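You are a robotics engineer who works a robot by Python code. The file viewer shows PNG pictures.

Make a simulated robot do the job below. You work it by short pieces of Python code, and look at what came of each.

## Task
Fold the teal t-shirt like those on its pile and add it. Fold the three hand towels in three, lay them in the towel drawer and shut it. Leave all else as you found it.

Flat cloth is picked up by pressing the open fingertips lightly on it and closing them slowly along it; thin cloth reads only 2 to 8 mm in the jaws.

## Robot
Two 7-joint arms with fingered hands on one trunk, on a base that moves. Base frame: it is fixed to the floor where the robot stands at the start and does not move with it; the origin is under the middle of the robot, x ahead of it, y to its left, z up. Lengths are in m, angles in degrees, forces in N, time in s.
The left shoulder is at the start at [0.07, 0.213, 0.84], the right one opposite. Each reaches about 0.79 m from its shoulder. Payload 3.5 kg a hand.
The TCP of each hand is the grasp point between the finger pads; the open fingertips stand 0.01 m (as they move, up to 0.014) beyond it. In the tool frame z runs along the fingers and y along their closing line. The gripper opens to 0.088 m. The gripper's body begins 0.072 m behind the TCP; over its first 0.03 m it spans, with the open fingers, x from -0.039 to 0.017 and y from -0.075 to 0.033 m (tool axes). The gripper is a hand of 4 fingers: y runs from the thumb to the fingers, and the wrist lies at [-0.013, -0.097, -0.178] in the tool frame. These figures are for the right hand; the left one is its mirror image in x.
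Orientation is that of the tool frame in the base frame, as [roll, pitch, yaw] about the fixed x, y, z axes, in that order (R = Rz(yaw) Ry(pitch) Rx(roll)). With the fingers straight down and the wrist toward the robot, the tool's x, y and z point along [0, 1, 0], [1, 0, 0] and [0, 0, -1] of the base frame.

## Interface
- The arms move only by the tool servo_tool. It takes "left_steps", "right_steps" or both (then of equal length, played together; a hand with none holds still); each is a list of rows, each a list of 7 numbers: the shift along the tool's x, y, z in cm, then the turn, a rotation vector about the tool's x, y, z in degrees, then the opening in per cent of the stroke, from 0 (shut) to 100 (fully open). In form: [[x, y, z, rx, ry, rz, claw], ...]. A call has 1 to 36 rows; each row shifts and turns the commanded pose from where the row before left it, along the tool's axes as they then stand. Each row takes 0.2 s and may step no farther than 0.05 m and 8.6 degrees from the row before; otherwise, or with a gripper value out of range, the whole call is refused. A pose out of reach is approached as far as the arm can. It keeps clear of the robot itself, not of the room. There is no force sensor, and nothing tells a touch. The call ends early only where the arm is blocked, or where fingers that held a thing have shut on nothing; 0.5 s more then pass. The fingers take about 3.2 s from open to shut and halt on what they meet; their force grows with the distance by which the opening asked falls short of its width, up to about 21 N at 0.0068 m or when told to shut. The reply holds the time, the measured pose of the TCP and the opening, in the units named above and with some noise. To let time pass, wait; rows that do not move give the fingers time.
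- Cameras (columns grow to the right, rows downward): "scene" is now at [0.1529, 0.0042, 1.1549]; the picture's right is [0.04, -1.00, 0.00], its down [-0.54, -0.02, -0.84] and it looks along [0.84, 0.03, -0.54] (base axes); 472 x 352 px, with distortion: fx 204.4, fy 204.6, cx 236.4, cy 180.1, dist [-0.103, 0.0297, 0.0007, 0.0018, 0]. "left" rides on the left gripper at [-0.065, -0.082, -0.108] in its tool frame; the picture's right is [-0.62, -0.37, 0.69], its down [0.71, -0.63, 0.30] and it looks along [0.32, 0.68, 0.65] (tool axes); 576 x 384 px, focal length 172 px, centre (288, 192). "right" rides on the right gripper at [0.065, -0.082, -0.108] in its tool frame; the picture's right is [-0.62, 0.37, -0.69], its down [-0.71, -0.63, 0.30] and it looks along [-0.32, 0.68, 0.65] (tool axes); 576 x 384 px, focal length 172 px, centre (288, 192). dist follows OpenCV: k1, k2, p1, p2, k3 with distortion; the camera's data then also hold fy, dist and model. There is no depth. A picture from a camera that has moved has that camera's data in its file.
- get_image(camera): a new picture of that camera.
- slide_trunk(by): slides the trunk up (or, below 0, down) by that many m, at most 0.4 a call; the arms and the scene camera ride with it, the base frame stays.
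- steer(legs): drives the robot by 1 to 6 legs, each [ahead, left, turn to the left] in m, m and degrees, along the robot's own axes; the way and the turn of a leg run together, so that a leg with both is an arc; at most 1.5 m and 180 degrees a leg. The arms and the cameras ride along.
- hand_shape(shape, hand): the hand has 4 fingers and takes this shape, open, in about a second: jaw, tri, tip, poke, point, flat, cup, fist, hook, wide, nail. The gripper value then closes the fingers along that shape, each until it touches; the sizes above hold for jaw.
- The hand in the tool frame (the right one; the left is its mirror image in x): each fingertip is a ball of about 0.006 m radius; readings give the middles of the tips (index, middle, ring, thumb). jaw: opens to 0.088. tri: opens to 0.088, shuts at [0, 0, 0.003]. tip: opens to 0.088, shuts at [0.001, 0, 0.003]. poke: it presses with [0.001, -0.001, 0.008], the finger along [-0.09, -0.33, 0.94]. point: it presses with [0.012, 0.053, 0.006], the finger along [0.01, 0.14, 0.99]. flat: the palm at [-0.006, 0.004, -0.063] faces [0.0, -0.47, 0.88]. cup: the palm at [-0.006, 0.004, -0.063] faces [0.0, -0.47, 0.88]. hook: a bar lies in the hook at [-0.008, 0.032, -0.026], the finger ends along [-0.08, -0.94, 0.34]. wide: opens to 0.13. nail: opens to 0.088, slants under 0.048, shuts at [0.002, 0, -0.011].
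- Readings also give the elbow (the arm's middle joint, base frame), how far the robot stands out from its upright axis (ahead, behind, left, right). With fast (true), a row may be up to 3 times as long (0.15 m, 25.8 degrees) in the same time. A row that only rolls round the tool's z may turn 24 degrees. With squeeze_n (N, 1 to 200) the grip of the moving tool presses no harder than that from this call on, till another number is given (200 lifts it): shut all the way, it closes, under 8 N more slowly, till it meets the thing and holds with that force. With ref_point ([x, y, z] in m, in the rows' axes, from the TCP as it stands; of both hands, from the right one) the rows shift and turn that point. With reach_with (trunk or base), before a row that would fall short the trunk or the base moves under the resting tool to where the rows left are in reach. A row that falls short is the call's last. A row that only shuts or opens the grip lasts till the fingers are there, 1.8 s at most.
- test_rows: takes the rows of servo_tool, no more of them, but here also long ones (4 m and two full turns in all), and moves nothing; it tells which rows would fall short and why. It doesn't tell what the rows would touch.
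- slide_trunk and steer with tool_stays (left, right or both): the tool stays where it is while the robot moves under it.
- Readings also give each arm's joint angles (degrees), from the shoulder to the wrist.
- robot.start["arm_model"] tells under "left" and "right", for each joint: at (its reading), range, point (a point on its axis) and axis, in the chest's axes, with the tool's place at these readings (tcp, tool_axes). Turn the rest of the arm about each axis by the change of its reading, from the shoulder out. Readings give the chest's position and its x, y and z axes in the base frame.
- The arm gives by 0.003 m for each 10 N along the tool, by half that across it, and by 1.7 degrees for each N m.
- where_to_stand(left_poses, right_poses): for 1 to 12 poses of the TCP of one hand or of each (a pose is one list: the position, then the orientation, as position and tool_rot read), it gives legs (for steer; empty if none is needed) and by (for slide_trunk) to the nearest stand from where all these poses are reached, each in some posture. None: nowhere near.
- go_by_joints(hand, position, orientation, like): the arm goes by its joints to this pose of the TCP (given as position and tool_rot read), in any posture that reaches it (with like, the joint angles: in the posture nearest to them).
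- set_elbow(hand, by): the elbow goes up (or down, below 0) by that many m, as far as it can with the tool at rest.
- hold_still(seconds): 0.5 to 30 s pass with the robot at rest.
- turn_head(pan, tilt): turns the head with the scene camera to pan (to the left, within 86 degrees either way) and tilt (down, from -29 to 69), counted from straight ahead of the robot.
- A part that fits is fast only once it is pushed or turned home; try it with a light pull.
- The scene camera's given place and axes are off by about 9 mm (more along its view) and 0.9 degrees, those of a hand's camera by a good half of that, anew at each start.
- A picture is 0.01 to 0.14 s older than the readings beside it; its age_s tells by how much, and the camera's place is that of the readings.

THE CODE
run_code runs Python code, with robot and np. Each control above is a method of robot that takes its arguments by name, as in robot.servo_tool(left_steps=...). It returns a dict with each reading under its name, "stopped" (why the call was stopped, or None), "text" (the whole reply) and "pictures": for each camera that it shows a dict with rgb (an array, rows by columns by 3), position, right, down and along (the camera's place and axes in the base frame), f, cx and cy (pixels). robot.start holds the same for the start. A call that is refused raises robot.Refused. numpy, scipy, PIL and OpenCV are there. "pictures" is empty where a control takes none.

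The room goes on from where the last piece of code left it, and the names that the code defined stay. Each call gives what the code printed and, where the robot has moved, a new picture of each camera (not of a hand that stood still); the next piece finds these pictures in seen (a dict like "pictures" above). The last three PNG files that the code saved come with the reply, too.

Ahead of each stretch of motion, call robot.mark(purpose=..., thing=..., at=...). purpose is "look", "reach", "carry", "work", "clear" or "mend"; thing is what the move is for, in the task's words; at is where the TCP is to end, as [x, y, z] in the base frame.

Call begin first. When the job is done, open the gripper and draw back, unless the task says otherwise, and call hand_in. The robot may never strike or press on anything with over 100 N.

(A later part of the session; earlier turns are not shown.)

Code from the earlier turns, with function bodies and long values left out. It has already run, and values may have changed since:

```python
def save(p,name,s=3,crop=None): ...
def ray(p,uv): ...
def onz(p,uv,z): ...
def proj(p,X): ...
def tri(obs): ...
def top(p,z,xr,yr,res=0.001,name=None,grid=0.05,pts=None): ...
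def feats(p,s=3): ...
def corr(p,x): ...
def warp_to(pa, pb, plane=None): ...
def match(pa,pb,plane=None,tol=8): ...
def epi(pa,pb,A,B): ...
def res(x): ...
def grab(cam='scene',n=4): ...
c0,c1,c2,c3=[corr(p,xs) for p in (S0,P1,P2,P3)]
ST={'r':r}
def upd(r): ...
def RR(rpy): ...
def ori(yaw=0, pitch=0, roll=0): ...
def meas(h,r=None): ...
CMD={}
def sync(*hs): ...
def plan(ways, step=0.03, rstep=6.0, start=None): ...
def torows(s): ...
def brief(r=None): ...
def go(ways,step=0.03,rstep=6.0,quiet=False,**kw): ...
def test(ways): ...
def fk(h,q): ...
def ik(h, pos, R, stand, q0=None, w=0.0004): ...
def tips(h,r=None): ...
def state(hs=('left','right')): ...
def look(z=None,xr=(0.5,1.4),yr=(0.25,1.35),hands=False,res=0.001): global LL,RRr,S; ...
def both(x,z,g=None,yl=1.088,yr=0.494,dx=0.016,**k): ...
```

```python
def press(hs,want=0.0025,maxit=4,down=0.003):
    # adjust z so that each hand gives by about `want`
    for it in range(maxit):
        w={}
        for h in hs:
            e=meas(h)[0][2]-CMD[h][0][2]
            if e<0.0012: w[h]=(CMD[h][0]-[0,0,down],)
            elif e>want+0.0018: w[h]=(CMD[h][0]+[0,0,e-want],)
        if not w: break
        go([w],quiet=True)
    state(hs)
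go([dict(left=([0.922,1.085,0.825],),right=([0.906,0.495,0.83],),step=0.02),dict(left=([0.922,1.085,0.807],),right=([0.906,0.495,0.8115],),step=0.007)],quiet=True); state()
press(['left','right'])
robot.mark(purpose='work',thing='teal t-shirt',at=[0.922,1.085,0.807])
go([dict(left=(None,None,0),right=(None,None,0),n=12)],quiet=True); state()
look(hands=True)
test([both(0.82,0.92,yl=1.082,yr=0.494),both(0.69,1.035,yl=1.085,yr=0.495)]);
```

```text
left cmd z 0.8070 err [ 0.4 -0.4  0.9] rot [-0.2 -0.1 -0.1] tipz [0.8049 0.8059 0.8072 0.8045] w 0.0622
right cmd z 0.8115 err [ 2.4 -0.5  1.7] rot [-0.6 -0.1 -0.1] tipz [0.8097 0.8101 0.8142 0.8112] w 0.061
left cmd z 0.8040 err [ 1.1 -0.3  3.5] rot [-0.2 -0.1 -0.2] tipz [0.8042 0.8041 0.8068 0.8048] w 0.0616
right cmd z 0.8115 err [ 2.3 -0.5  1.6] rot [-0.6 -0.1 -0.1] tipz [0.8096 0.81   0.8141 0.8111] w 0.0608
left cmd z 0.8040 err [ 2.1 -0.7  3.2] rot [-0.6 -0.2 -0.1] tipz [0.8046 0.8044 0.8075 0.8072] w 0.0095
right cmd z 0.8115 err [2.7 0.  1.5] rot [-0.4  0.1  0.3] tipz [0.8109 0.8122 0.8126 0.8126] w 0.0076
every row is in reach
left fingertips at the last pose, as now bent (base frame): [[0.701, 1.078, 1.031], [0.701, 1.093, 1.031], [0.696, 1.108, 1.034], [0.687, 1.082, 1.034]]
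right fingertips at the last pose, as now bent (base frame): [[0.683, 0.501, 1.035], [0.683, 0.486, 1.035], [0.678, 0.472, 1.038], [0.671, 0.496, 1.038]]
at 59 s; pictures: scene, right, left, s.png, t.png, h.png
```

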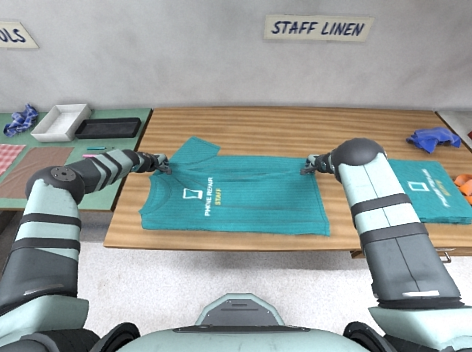

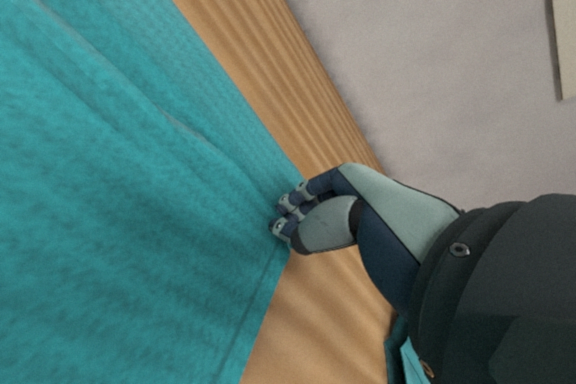

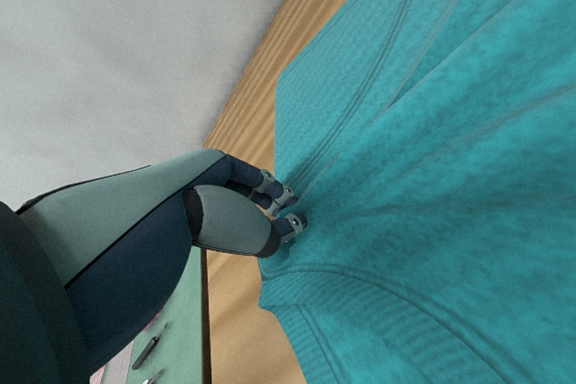

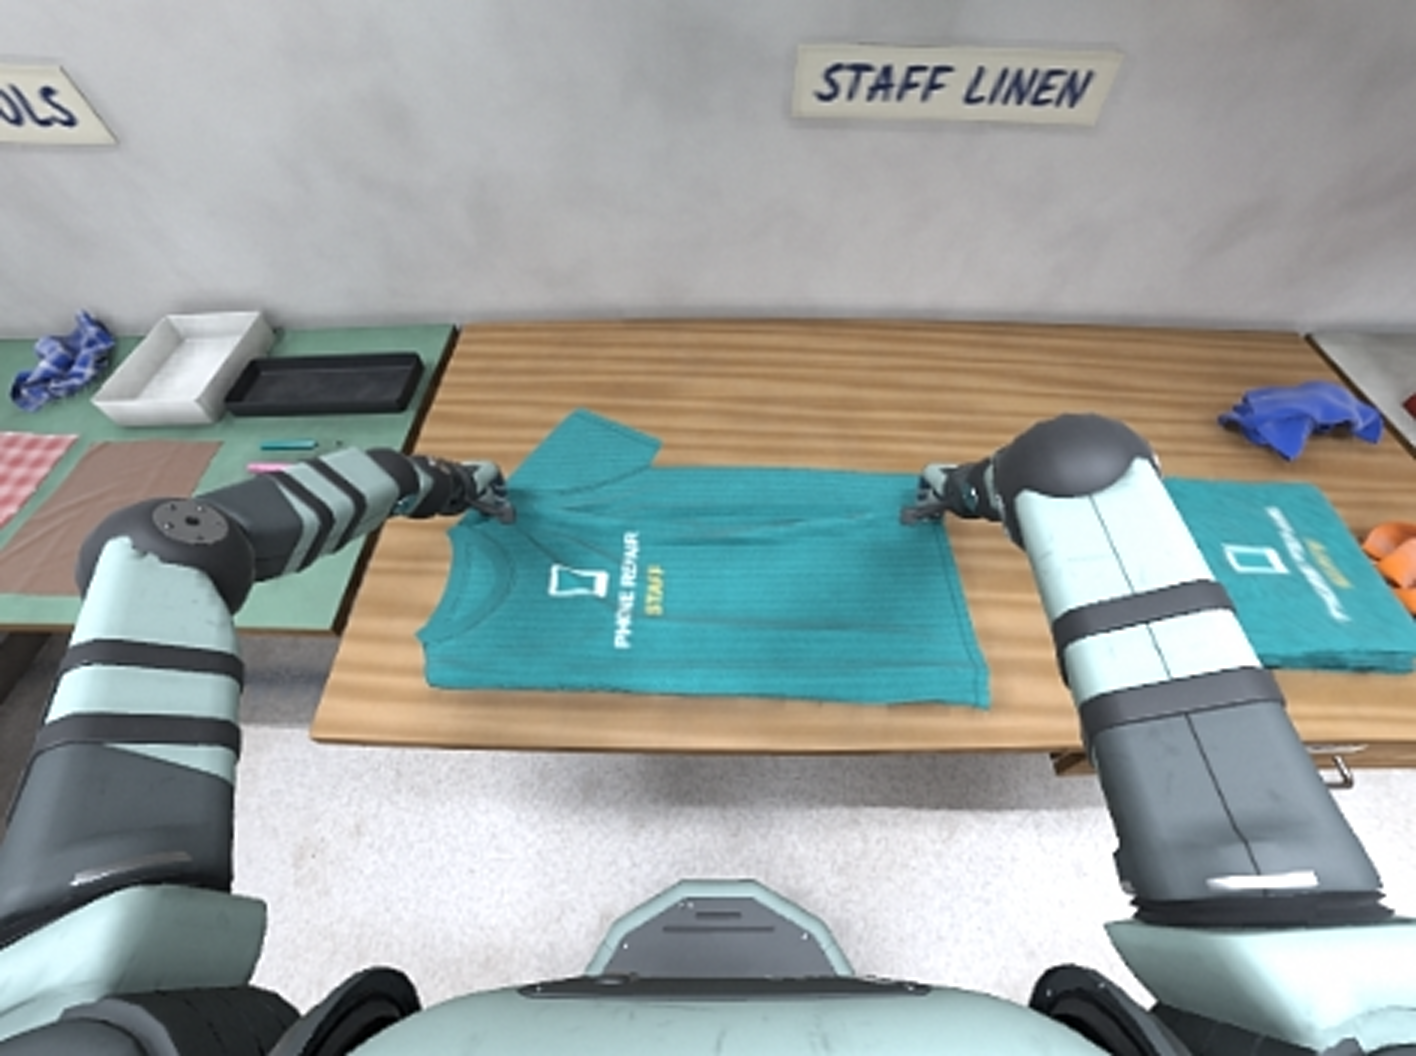

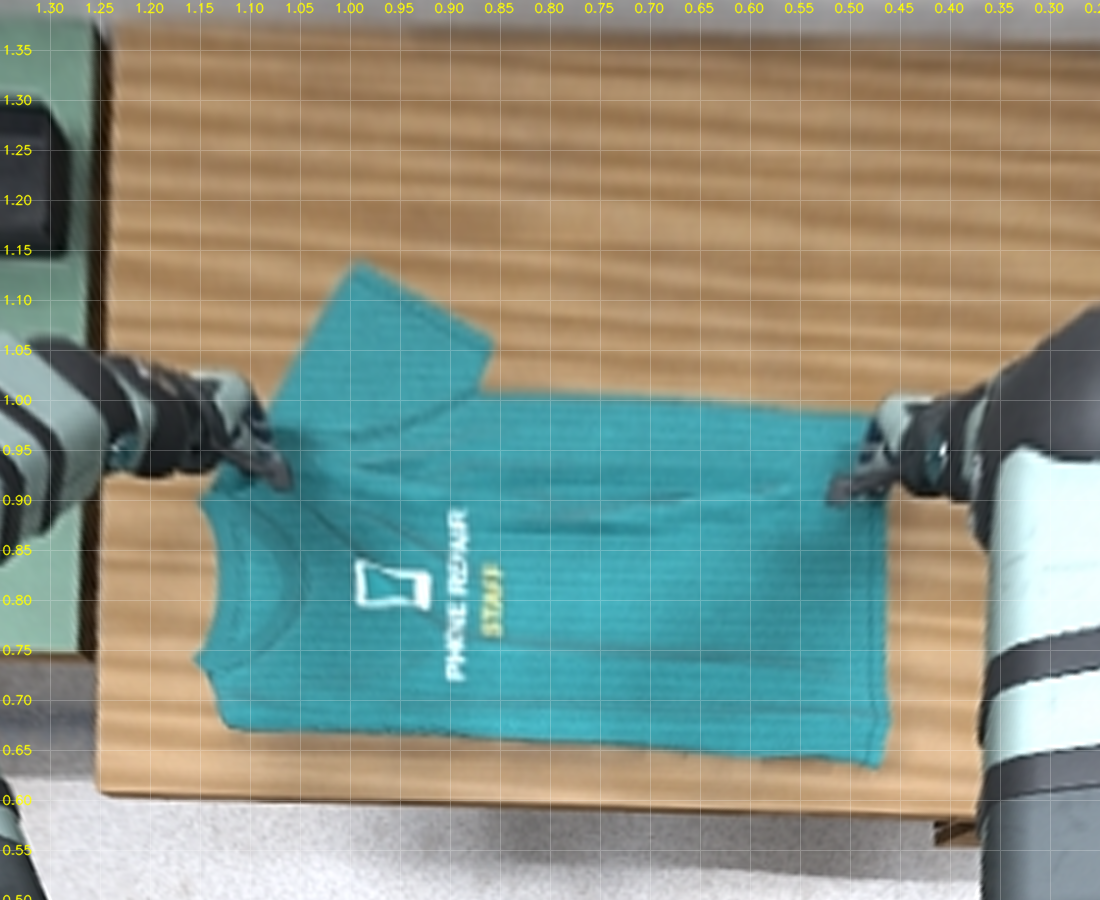

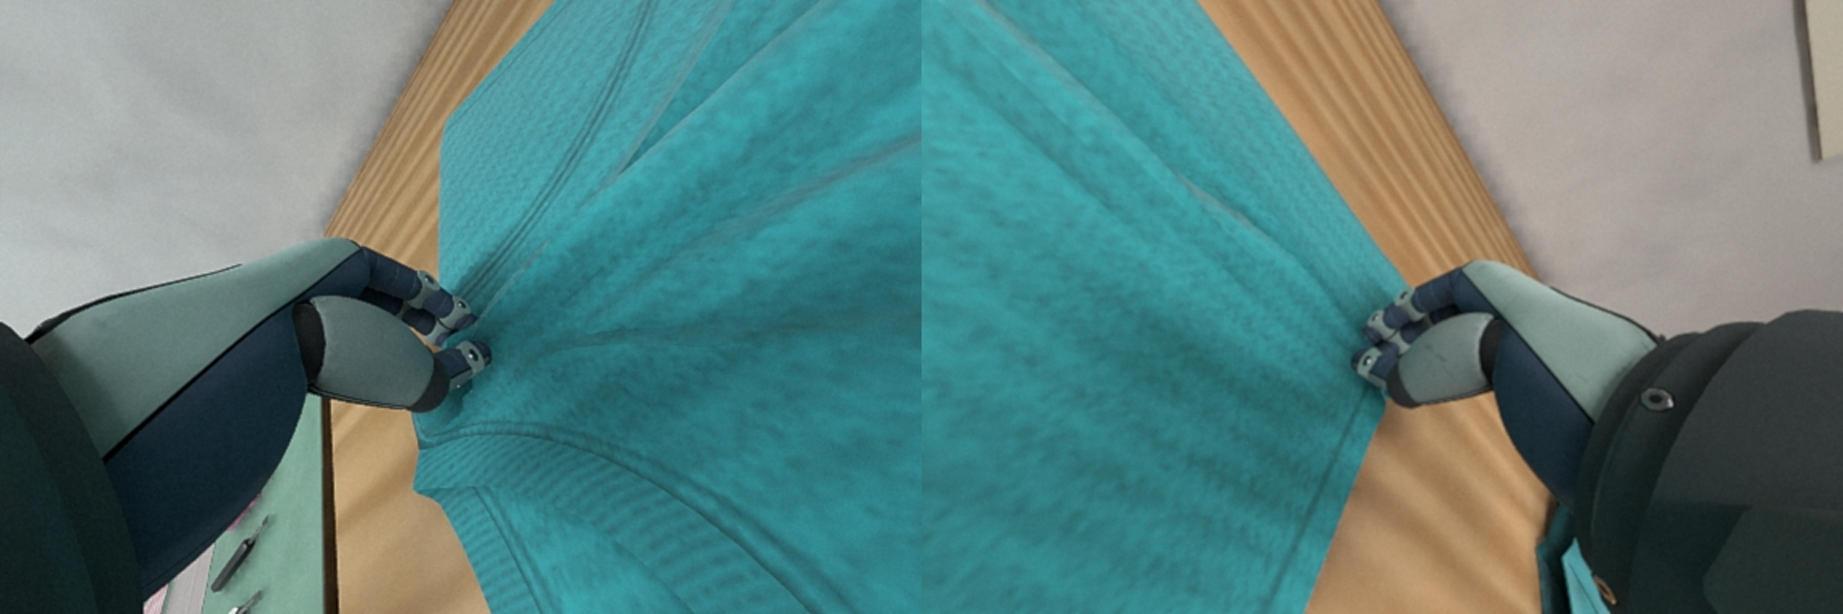

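```python
robot.mark(purpose='work',thing='teal t-shirt',at=[0.69,1.088,1.035])
def both(x,z,g=None,yl=1.086,yr=0.493,dx=0.018,**k): return dict(left=([x,yl,z],None,g),right=([x-dx,yr,z+0.005],None,g),**k)
go([both(0.915,0.83,step=0.012),both(0.83,0.93),both(0.74,1.01,yl=1.088,yr=0.495),both(0.69,1.038,yl=1.089,yr=0.496)],step=0.022)
look(hands=True)
```

```text
left [0.6881, 1.0881, 1.0374] [-180.0, 0.0, 88.5] w 0.0076 err mm [-1.9 -0.9 -0.6] q [153.0, 73.1, 39.5, 135.2, 65.9, 12.1, -34.5] elb [0.4059, 1.2769, 1.2821]
right [0.6708, 0.4954, 1.0419] [179.8, -0.2, 88.4] w 0.0064 err mm [-1.2 -0.6 -1.1] q [154.5, -10.9, -39.1, 139.7, -39.4, 11.4, -20.0] elb [0.4789, 0.6108, 1.4549]
t 63.5 base [0.2652, 0.7891, -0.7] chest [0.2667, 0.7895, 1.2] stopped None
at 65 s; pictures: scene, right, left, s.png, t.png, h.png
```

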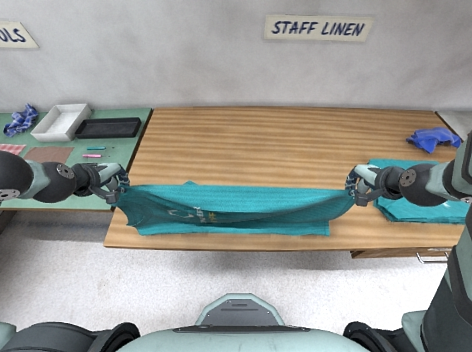

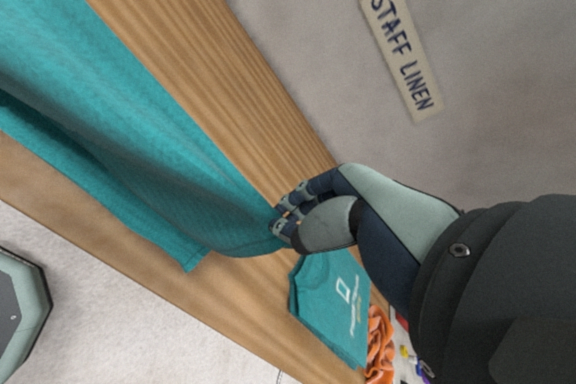

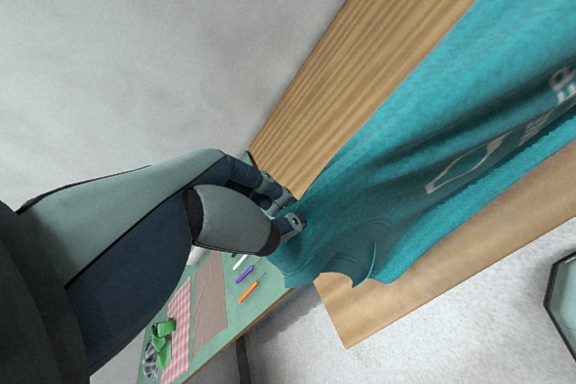

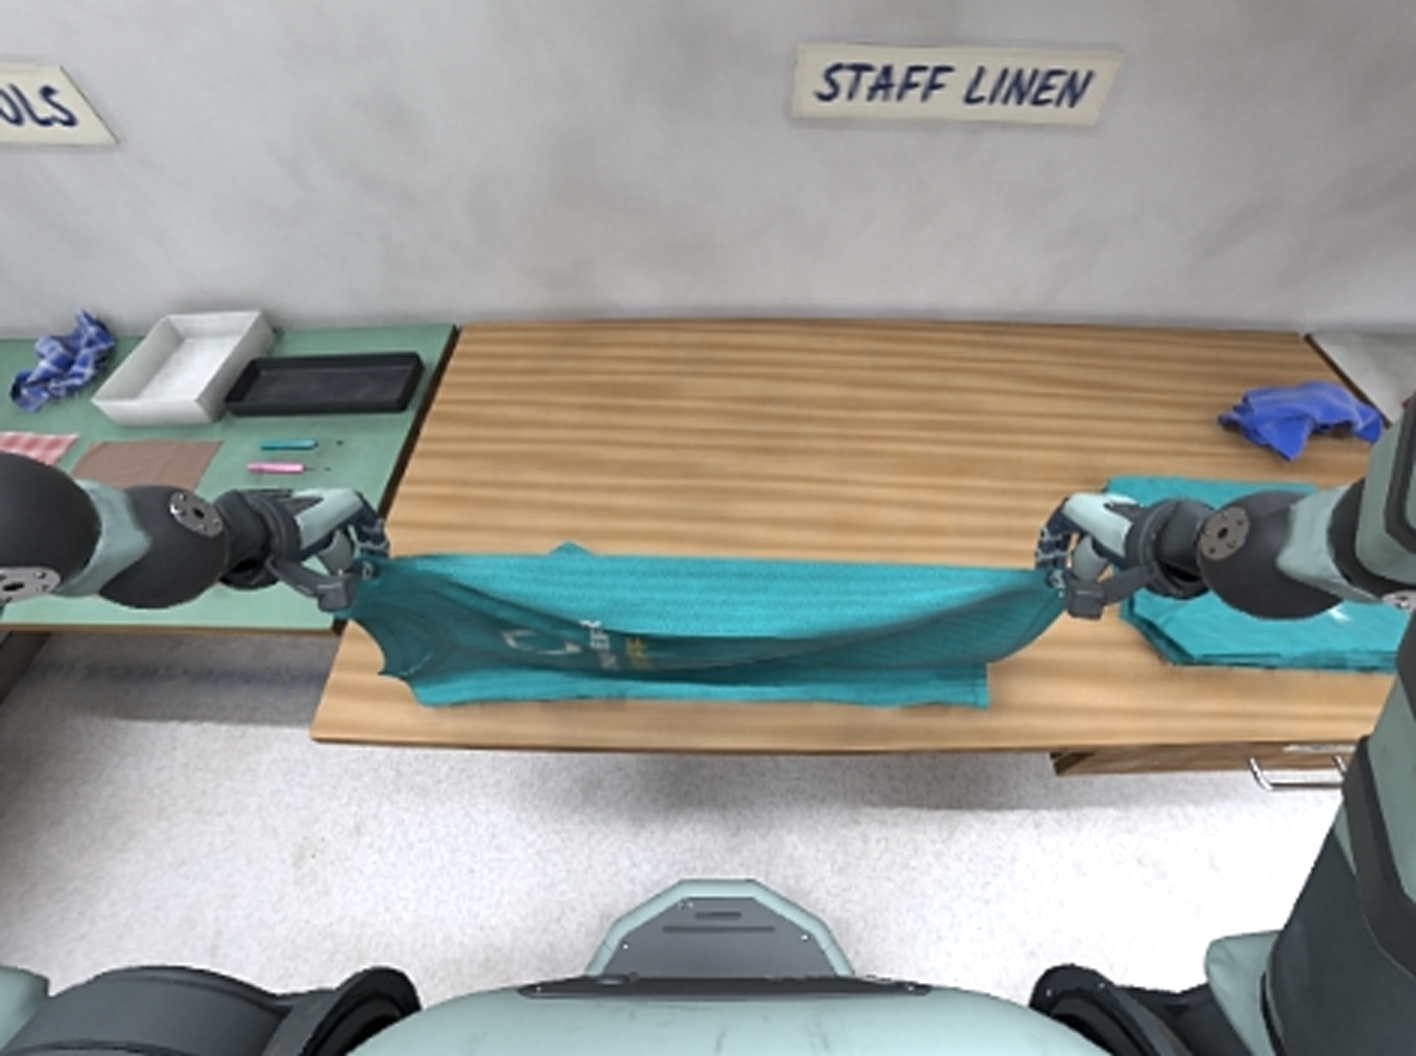

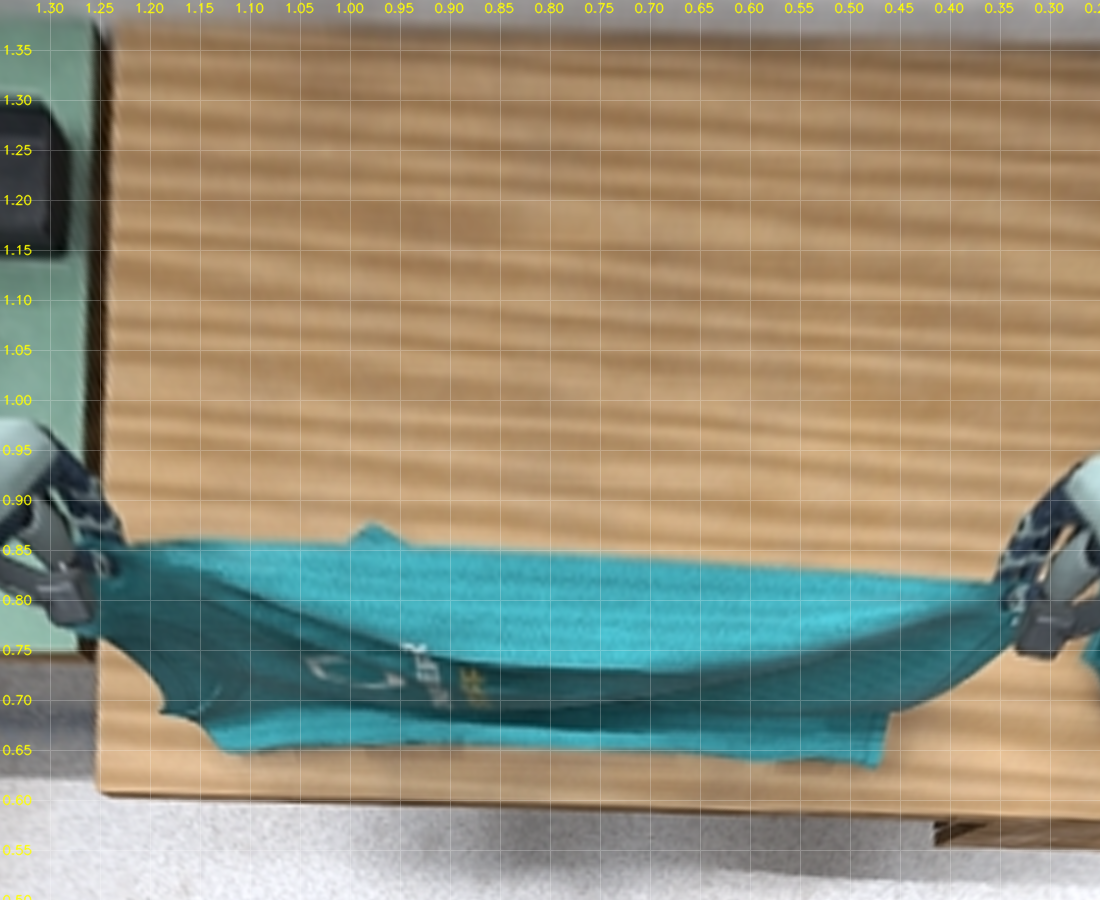

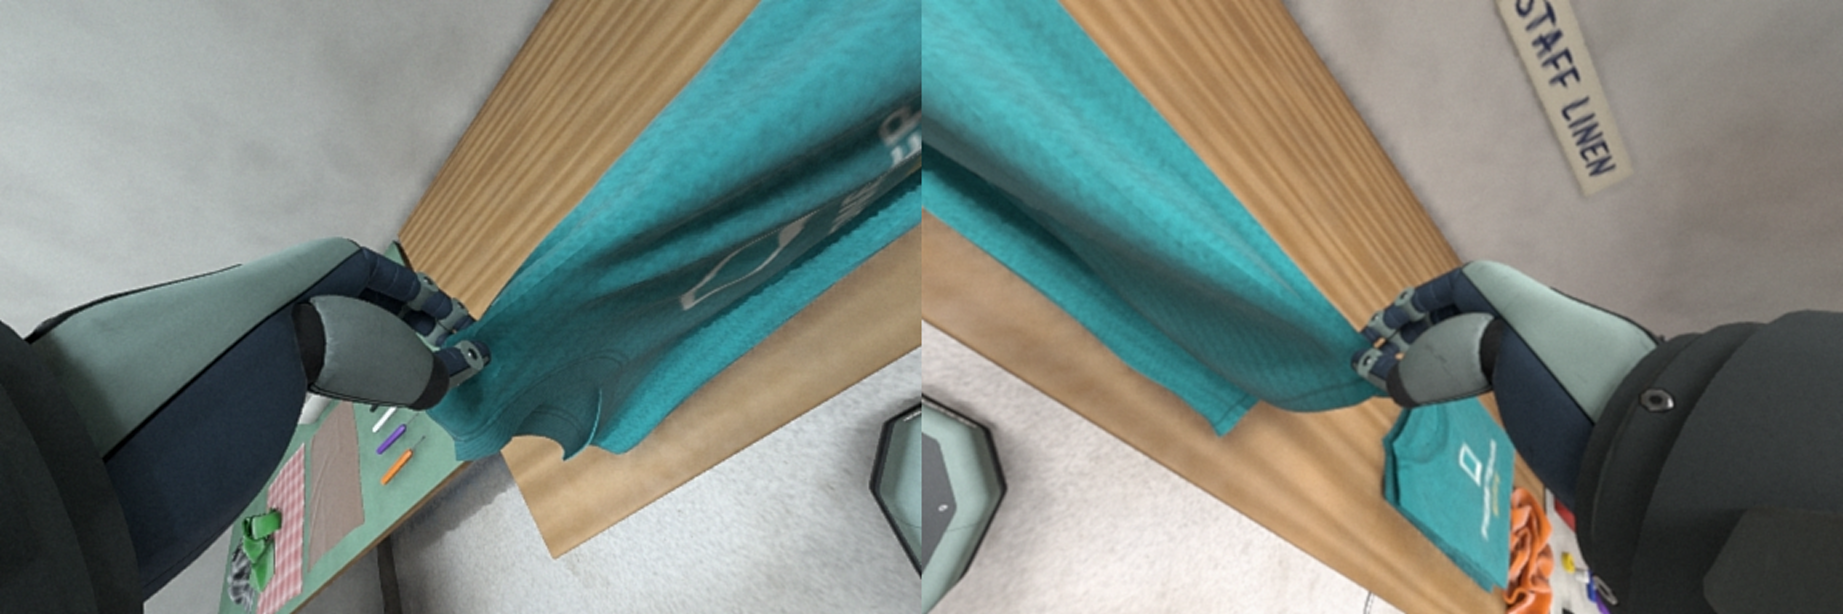

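```python
robot.mark(purpose='work',thing='teal t-shirt',at=[0.905,1.086,0.822])
go([both(0.70,1.05,yl=1.089,yr=0.496,step=0.015),both(0.735,1.025,yl=1.088,yr=0.495),both(0.82,0.93,dx=0.014),both(0.885,0.85,dx=0.01),both(0.905,0.822,dx=0.007,step=0.012)],step=0.02)
look(hands=True)
```

```text
left [0.9043, 1.0852, 0.8212] [-179.9, 0.1, 88.5] w 0.0076 err mm [-0.7 -0.8 -0.8] q [94.4, 34.8, 40.6, 68.3, 17.9, 5.5, -47.7] elb [0.5924, 1.151, 1.1969]
right [0.8985, 0.4925, 0.8256] [179.6, -0.1, 88.3] w 0.0064 err mm [ 0.5 -0.5 -1.4] q [100.7, -0.7, -23.3, 70.3, -20.0, 8.5, 9.4] elb [0.627, 0.5641, 1.2289]
t 70.4 base [0.2652, 0.7891, -0.7] chest [0.2694, 0.789, 1.1999] stopped None
at 71 s; pictures: scene, right, left, s.png, t.png, h.png
```

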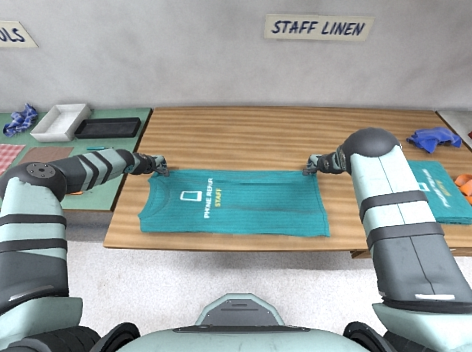

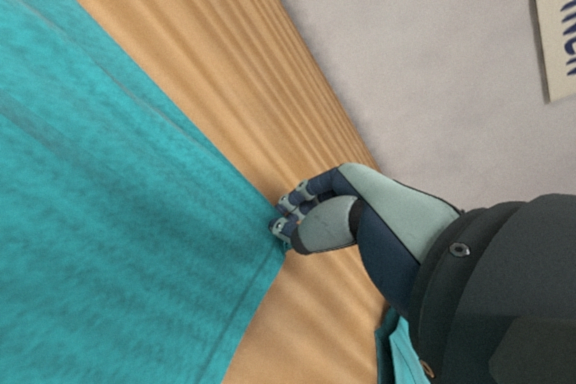

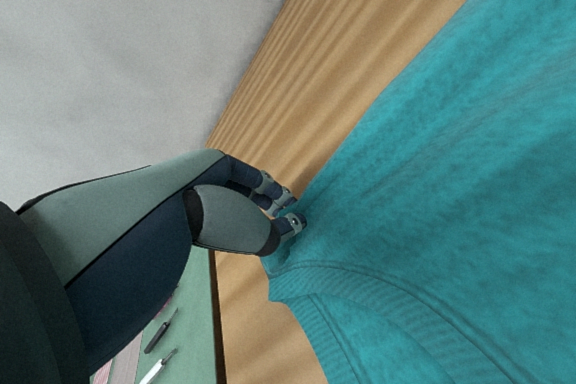

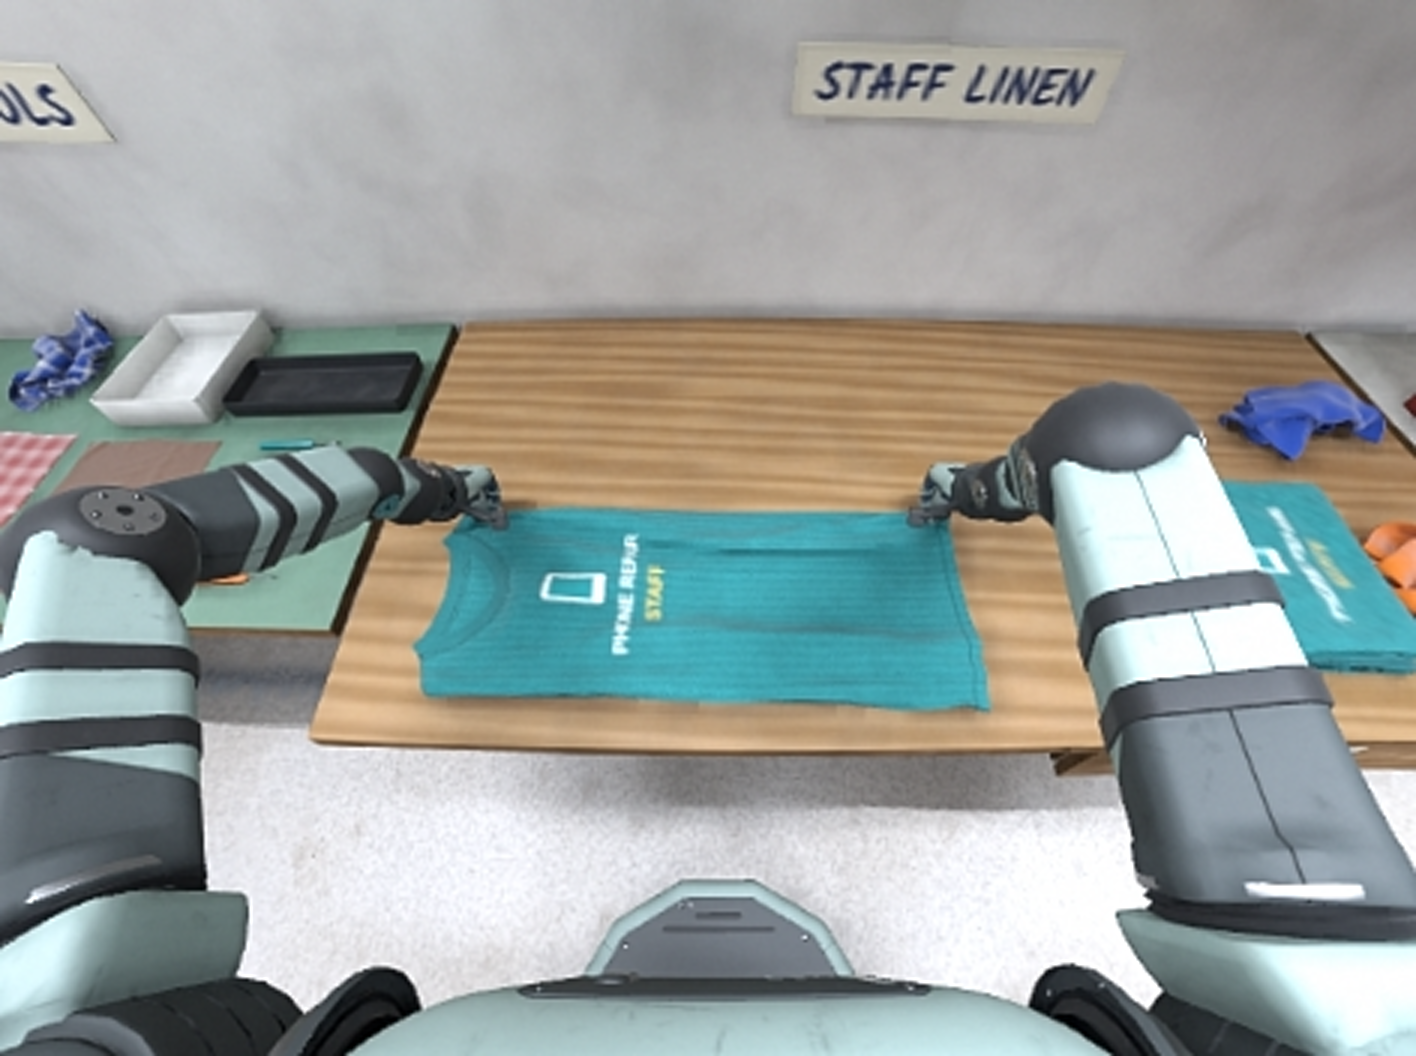

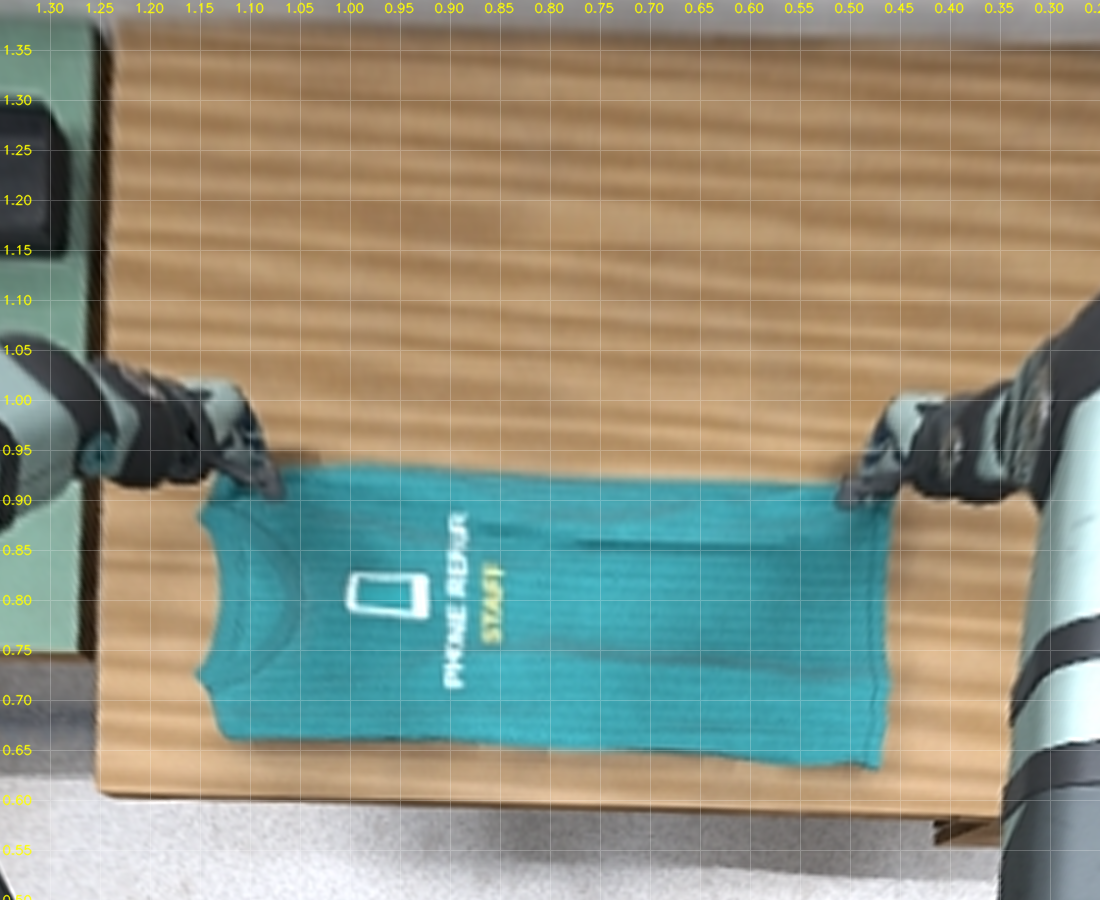

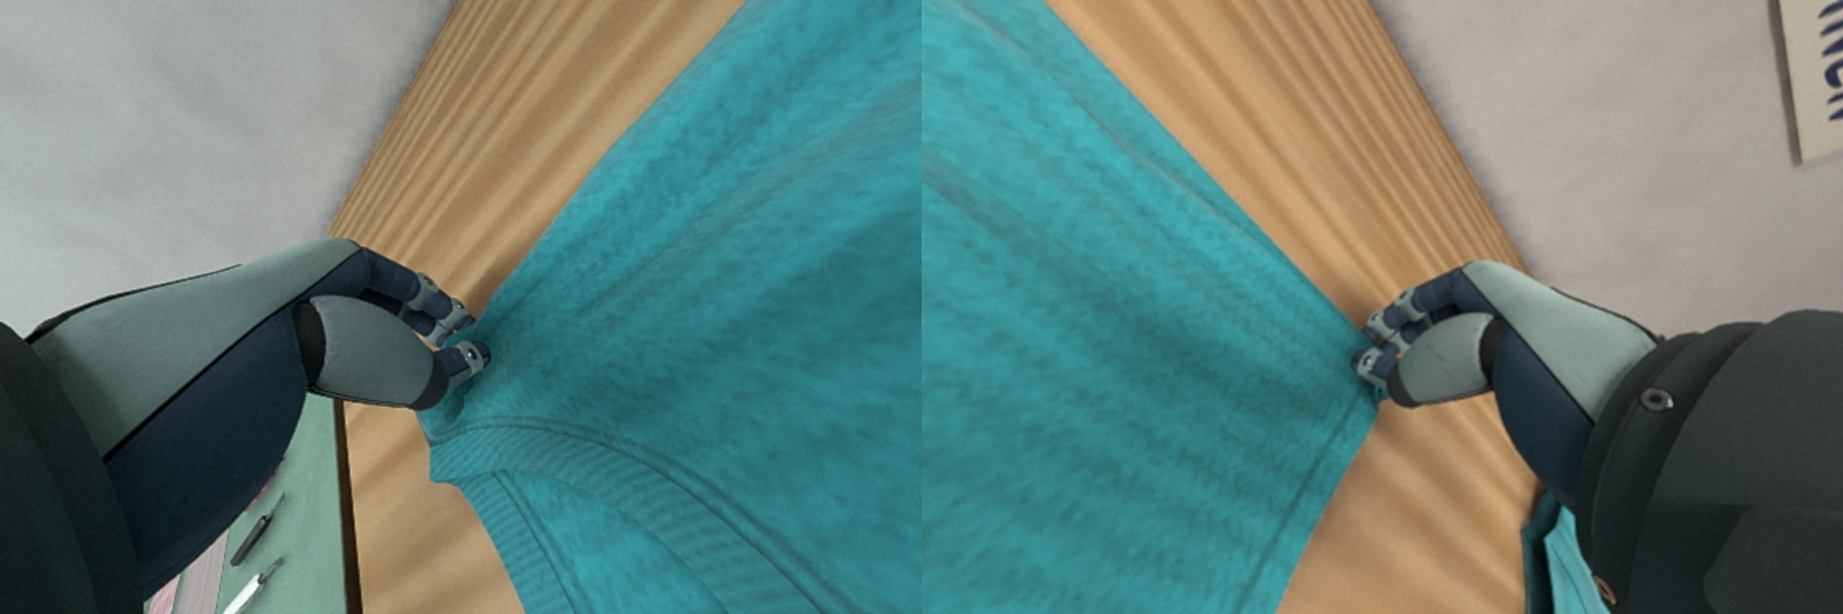

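```python
robot.mark(purpose='clear',thing='teal t-shirt',at=[0.92,1.09,0.91])
go([both(0.925,0.822,55,dx=0.007,n=8),both(0.925,0.87,75,dx=0.007,yl=1.09,yr=0.49,step=0.015),both(0.91,0.92,85,dx=0.02,yl=1.09,yr=0.49)])
look(hands=True)
top(c3,0.83,(0.55,1.05),(-0.2,0.35),res=0.0005,name='t3.png');
```

```text
left [0.9091, 1.0897, 0.9192] [-179.9, 0.1, 88.6] w 0.0767 err mm [-0.9 -0.3 -0.8] q [108.8, 38.7, 41.7, 76.3, 28.7, 1.9, -47.6] elb [0.5748, 1.167, 1.2571]
right [0.8899, 0.4896, 0.9243] [179.9, 0.0, 88.3] w 0.0764 err mm [-0.1 -0.4 -0.7] q [116.6, -3.9, -27.4, 82.9, -25.5, 4.3, 8.1] elb [0.607, 0.579, 1.309]
t 74.6 base [0.2652, 0.7891, -0.7] chest [0.2694, 0.7891, 1.1992] stopped None
at 75 s; pictures: scene, right, left, t.png, h.png, t3.png
```

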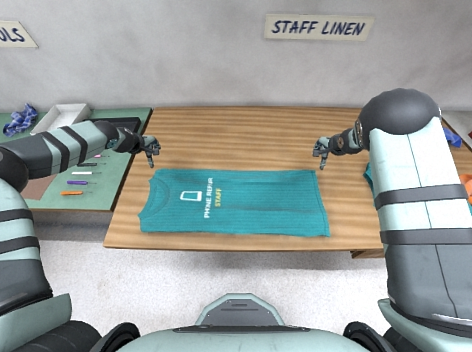

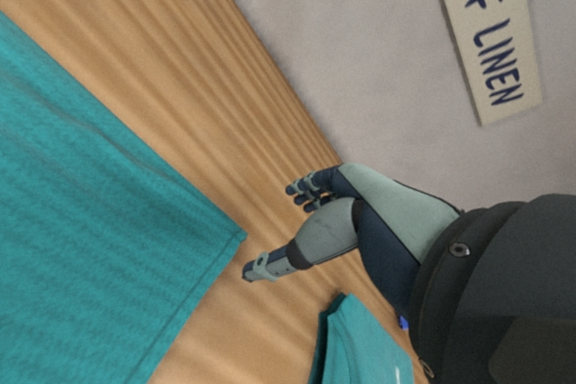

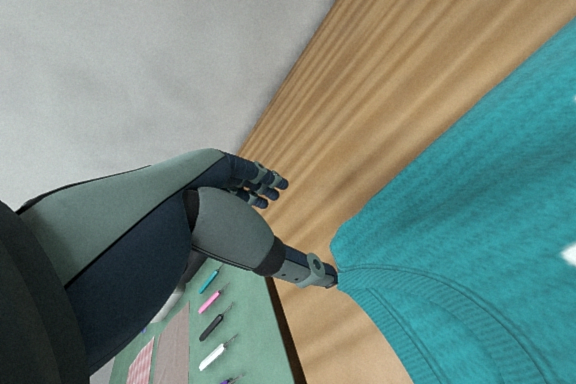

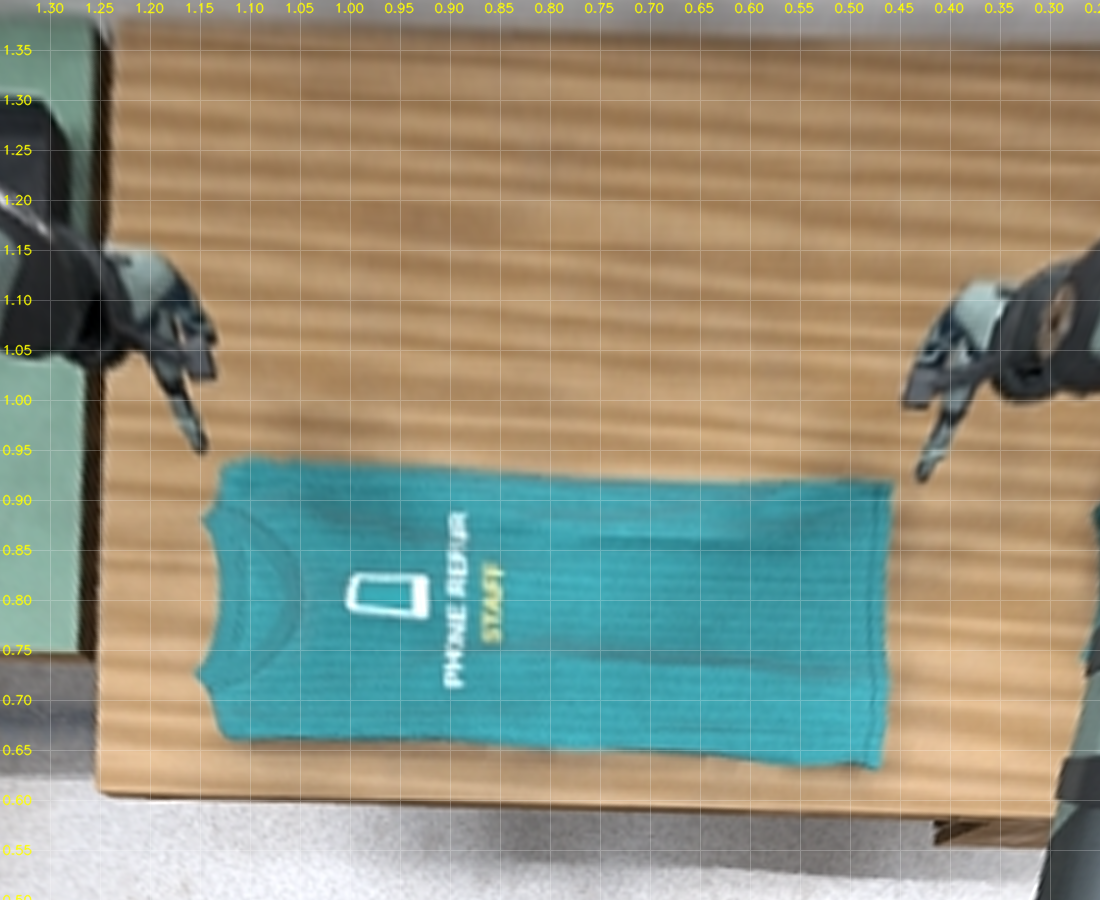

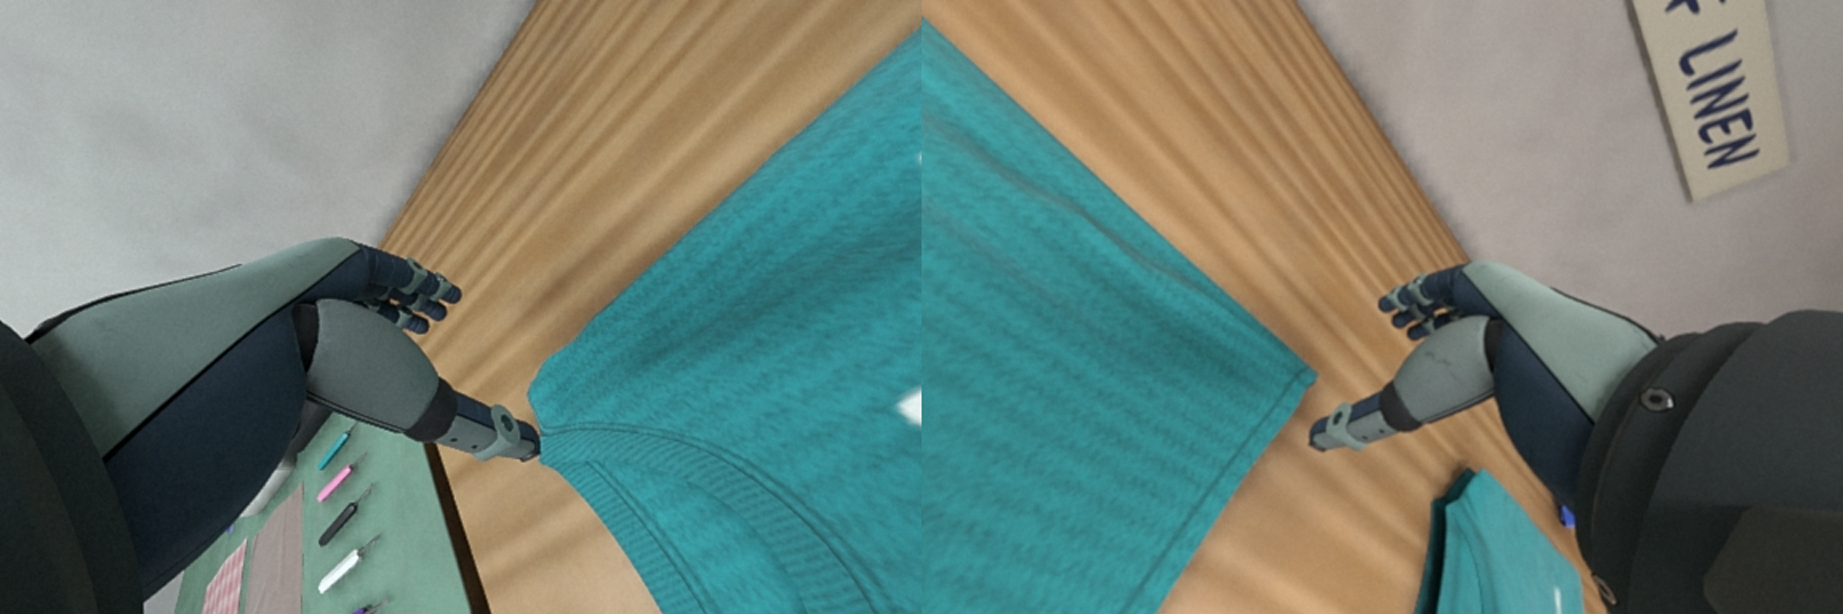

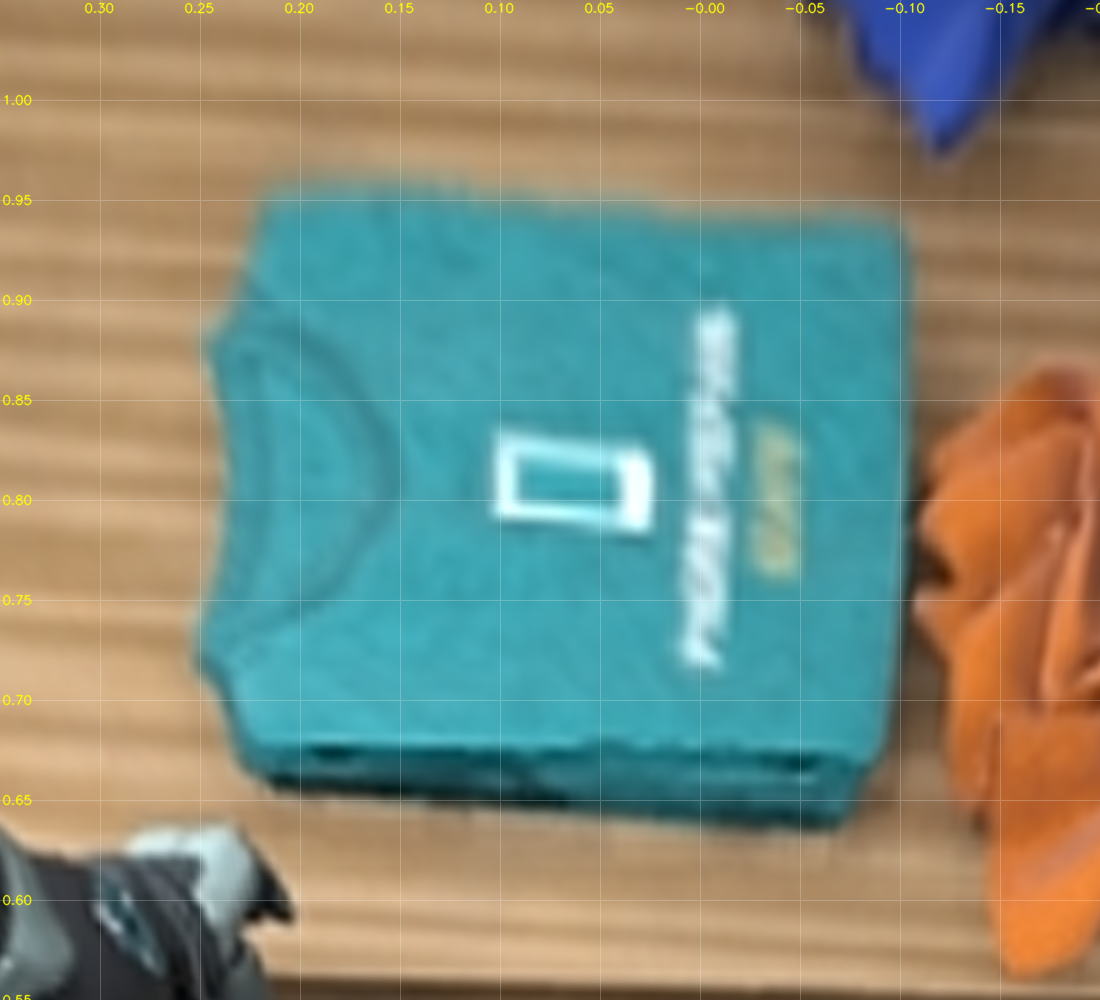

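```python
ql=ST['r']['left_joint angles']
def chain(h,items,q):
    for pos,R,st in items:
        o=ik(h,pos,R,st,q); q=o[0]; print(h,pos,o)
A=(0.265,0.789,-0.7,1.2); B=(0.255,0.08,-0.7,1.2)
for h,yaw in (('left',-92),('right',88)):
    for x in (0.685,0.893):
        chain(h,[([x,0.80,0.81],ori(yaw),A),([x,0.80,1.0],ori(yaw),A),([x,0.80,1.2],ori(yaw,20),A),([x+0.02,0.24,1.2],ori(yaw,20),B),([x+0.02,0.08,1.0],ori(yaw),B),([x+0.01,-0.08,0.85],ori(yaw),B)],ql)
        print()
```

```text
left [0.685, 0.8, 0.81] (array([  97.,   18.,   40.,   96.,    5.,  -10., -101.]), 0.0, array([0.62, 1.07, 1.21]))
left [0.685, 0.8, 1.0] (array([124.,  26.,  48., 111.,  16., -23., -87.]), 0.0, array([0.58, 1.11, 1.34]))
left [0.685, 0.8, 1.2] (array([135.,  42.,  61., 108.,  12., -42., -75.]), 0.0, array([0.51, 1.18, 1.36]))
left [0.7050000000000001, 0.24, 1.2] (array([143.,  54.,  46.,  97.,  17., -63., -92.]), 0.0, array([0.46, 0.52, 1.34]))
left [0.7050000000000001, 0.08, 1.0] (array([121.,  22.,  48., 102.,  16., -27., -88.]), 0.0, array([0.58, 0.38, 1.33]))
left [0.6950000000000001, -0.08, 0.85] (array([ 95.,  -8.,  50.,  74.,  13., -16., -85.]), 0.0, array([0.61, 0.23, 1.21]))

left [0.893, 0.8, 0.81] (array([ 74.,  -6.,  37.,  11.,  -0., -59., -97.]), 0.0208, array([0.61, 0.95, 1.1 ]))
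left [0.893, 0.8, 1.0] (array([ 88.,  -6.,  32.,   4., -28., -80., -60.]), 0.0, array([0.63, 0.95, 1.16]))
left [0.893, 0.8, 1.2] (array([106.,   1.,  58.,  11.,  -0., -89., -77.]), 0.0008, array([0.62, 0.98, 1.27]))
left [0.913, 0.24, 1.2] (array([106.,  15.,  56.,  11.,  -0., -96., -86.]), 0.0261, array([0.61, 0.34, 1.27]))
left [0.913, 0.08, 1.0] (array([ 92.,  -7.,  37.,  11.,  -0., -74., -85.]), 0.0163, array([0.62, 0.24, 1.19]))
left [0.903, -0.08, 0.85] (array([ 77., -21.,  34.,  11.,  -0., -46., -83.]), 0.0631, array([0.58, 0.17, 1.12]))

right [0.685, 0.8, 0.81] (array([ 96.,  14.,  42.,  95.,   6.,  -7., -96.]), 0.0, array([0.62, 0.52, 1.21]))
right [0.685, 0.8, 1.0] (array([122.,  21.,  51., 109.,  17., -19., -81.]), 0.0, array([0.58, 0.49, 1.34]))
right [0.685, 0.8, 1.2] (array([133.,  38.,  64., 108.,  12., -36., -71.]), 0.0, array([0.52, 0.41, 1.36]))
right [0.7050000000000001, 0.24, 1.2] (array([126.,  10.,  70.,  86.,  11., -31., -64.]), 0.0, array([ 0.56, -0.16,  1.37]))
right [0.7050000000000001, 0.08, 1.0] (array([122.,  20.,  48., 103.,  15., -24., -84.]), 0.0, array([ 0.57, -0.22,  1.33]))
right [0.6950000000000001, -0.08, 0.85] (array([ 108.,   37.,   30.,  100.,    5.,  -23., -111.]), 0.0, array([ 0.56, -0.3 ,  1.25]))

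right [0.893, 0.8, 0.81] (array([ 73.,  -9.,  36.,  11.,   0., -55., -92.]), 0.0231, array([0.6 , 0.64, 1.1 ]))
right [0.893, 0.8, 1.0] (array([ 88., -10.,  32.,   4., -21., -77., -61.]), 0.0, array([0.62, 0.64, 1.17]))
right [0.893, 0.8, 1.2] (array([104.,  -3.,  57.,   9., -13., -85., -63.]), 0.0, array([0.62, 0.61, 1.26]))
right [0.913, 0.24, 1.2] (array([105., -16.,  58.,  11.,   0., -64., -69.]), 0.0437, array([ 0.59, -0.03,  1.26]))
right [0.913, 0.08, 1.0] (array([ 92.,  -8.,  37.,  11.,   0., -72., -81.]), 0.0154, array([ 0.61, -0.08,  1.19]))
right [0.903, -0.08, 0.85] (array([  78.,    7.,   39.,   11.,    0.,  -69., -102.]), 0.0187, array([ 0.6 , -0.15,  1.12]))
at 75 s; pictures: none, as the robot has not moved
```

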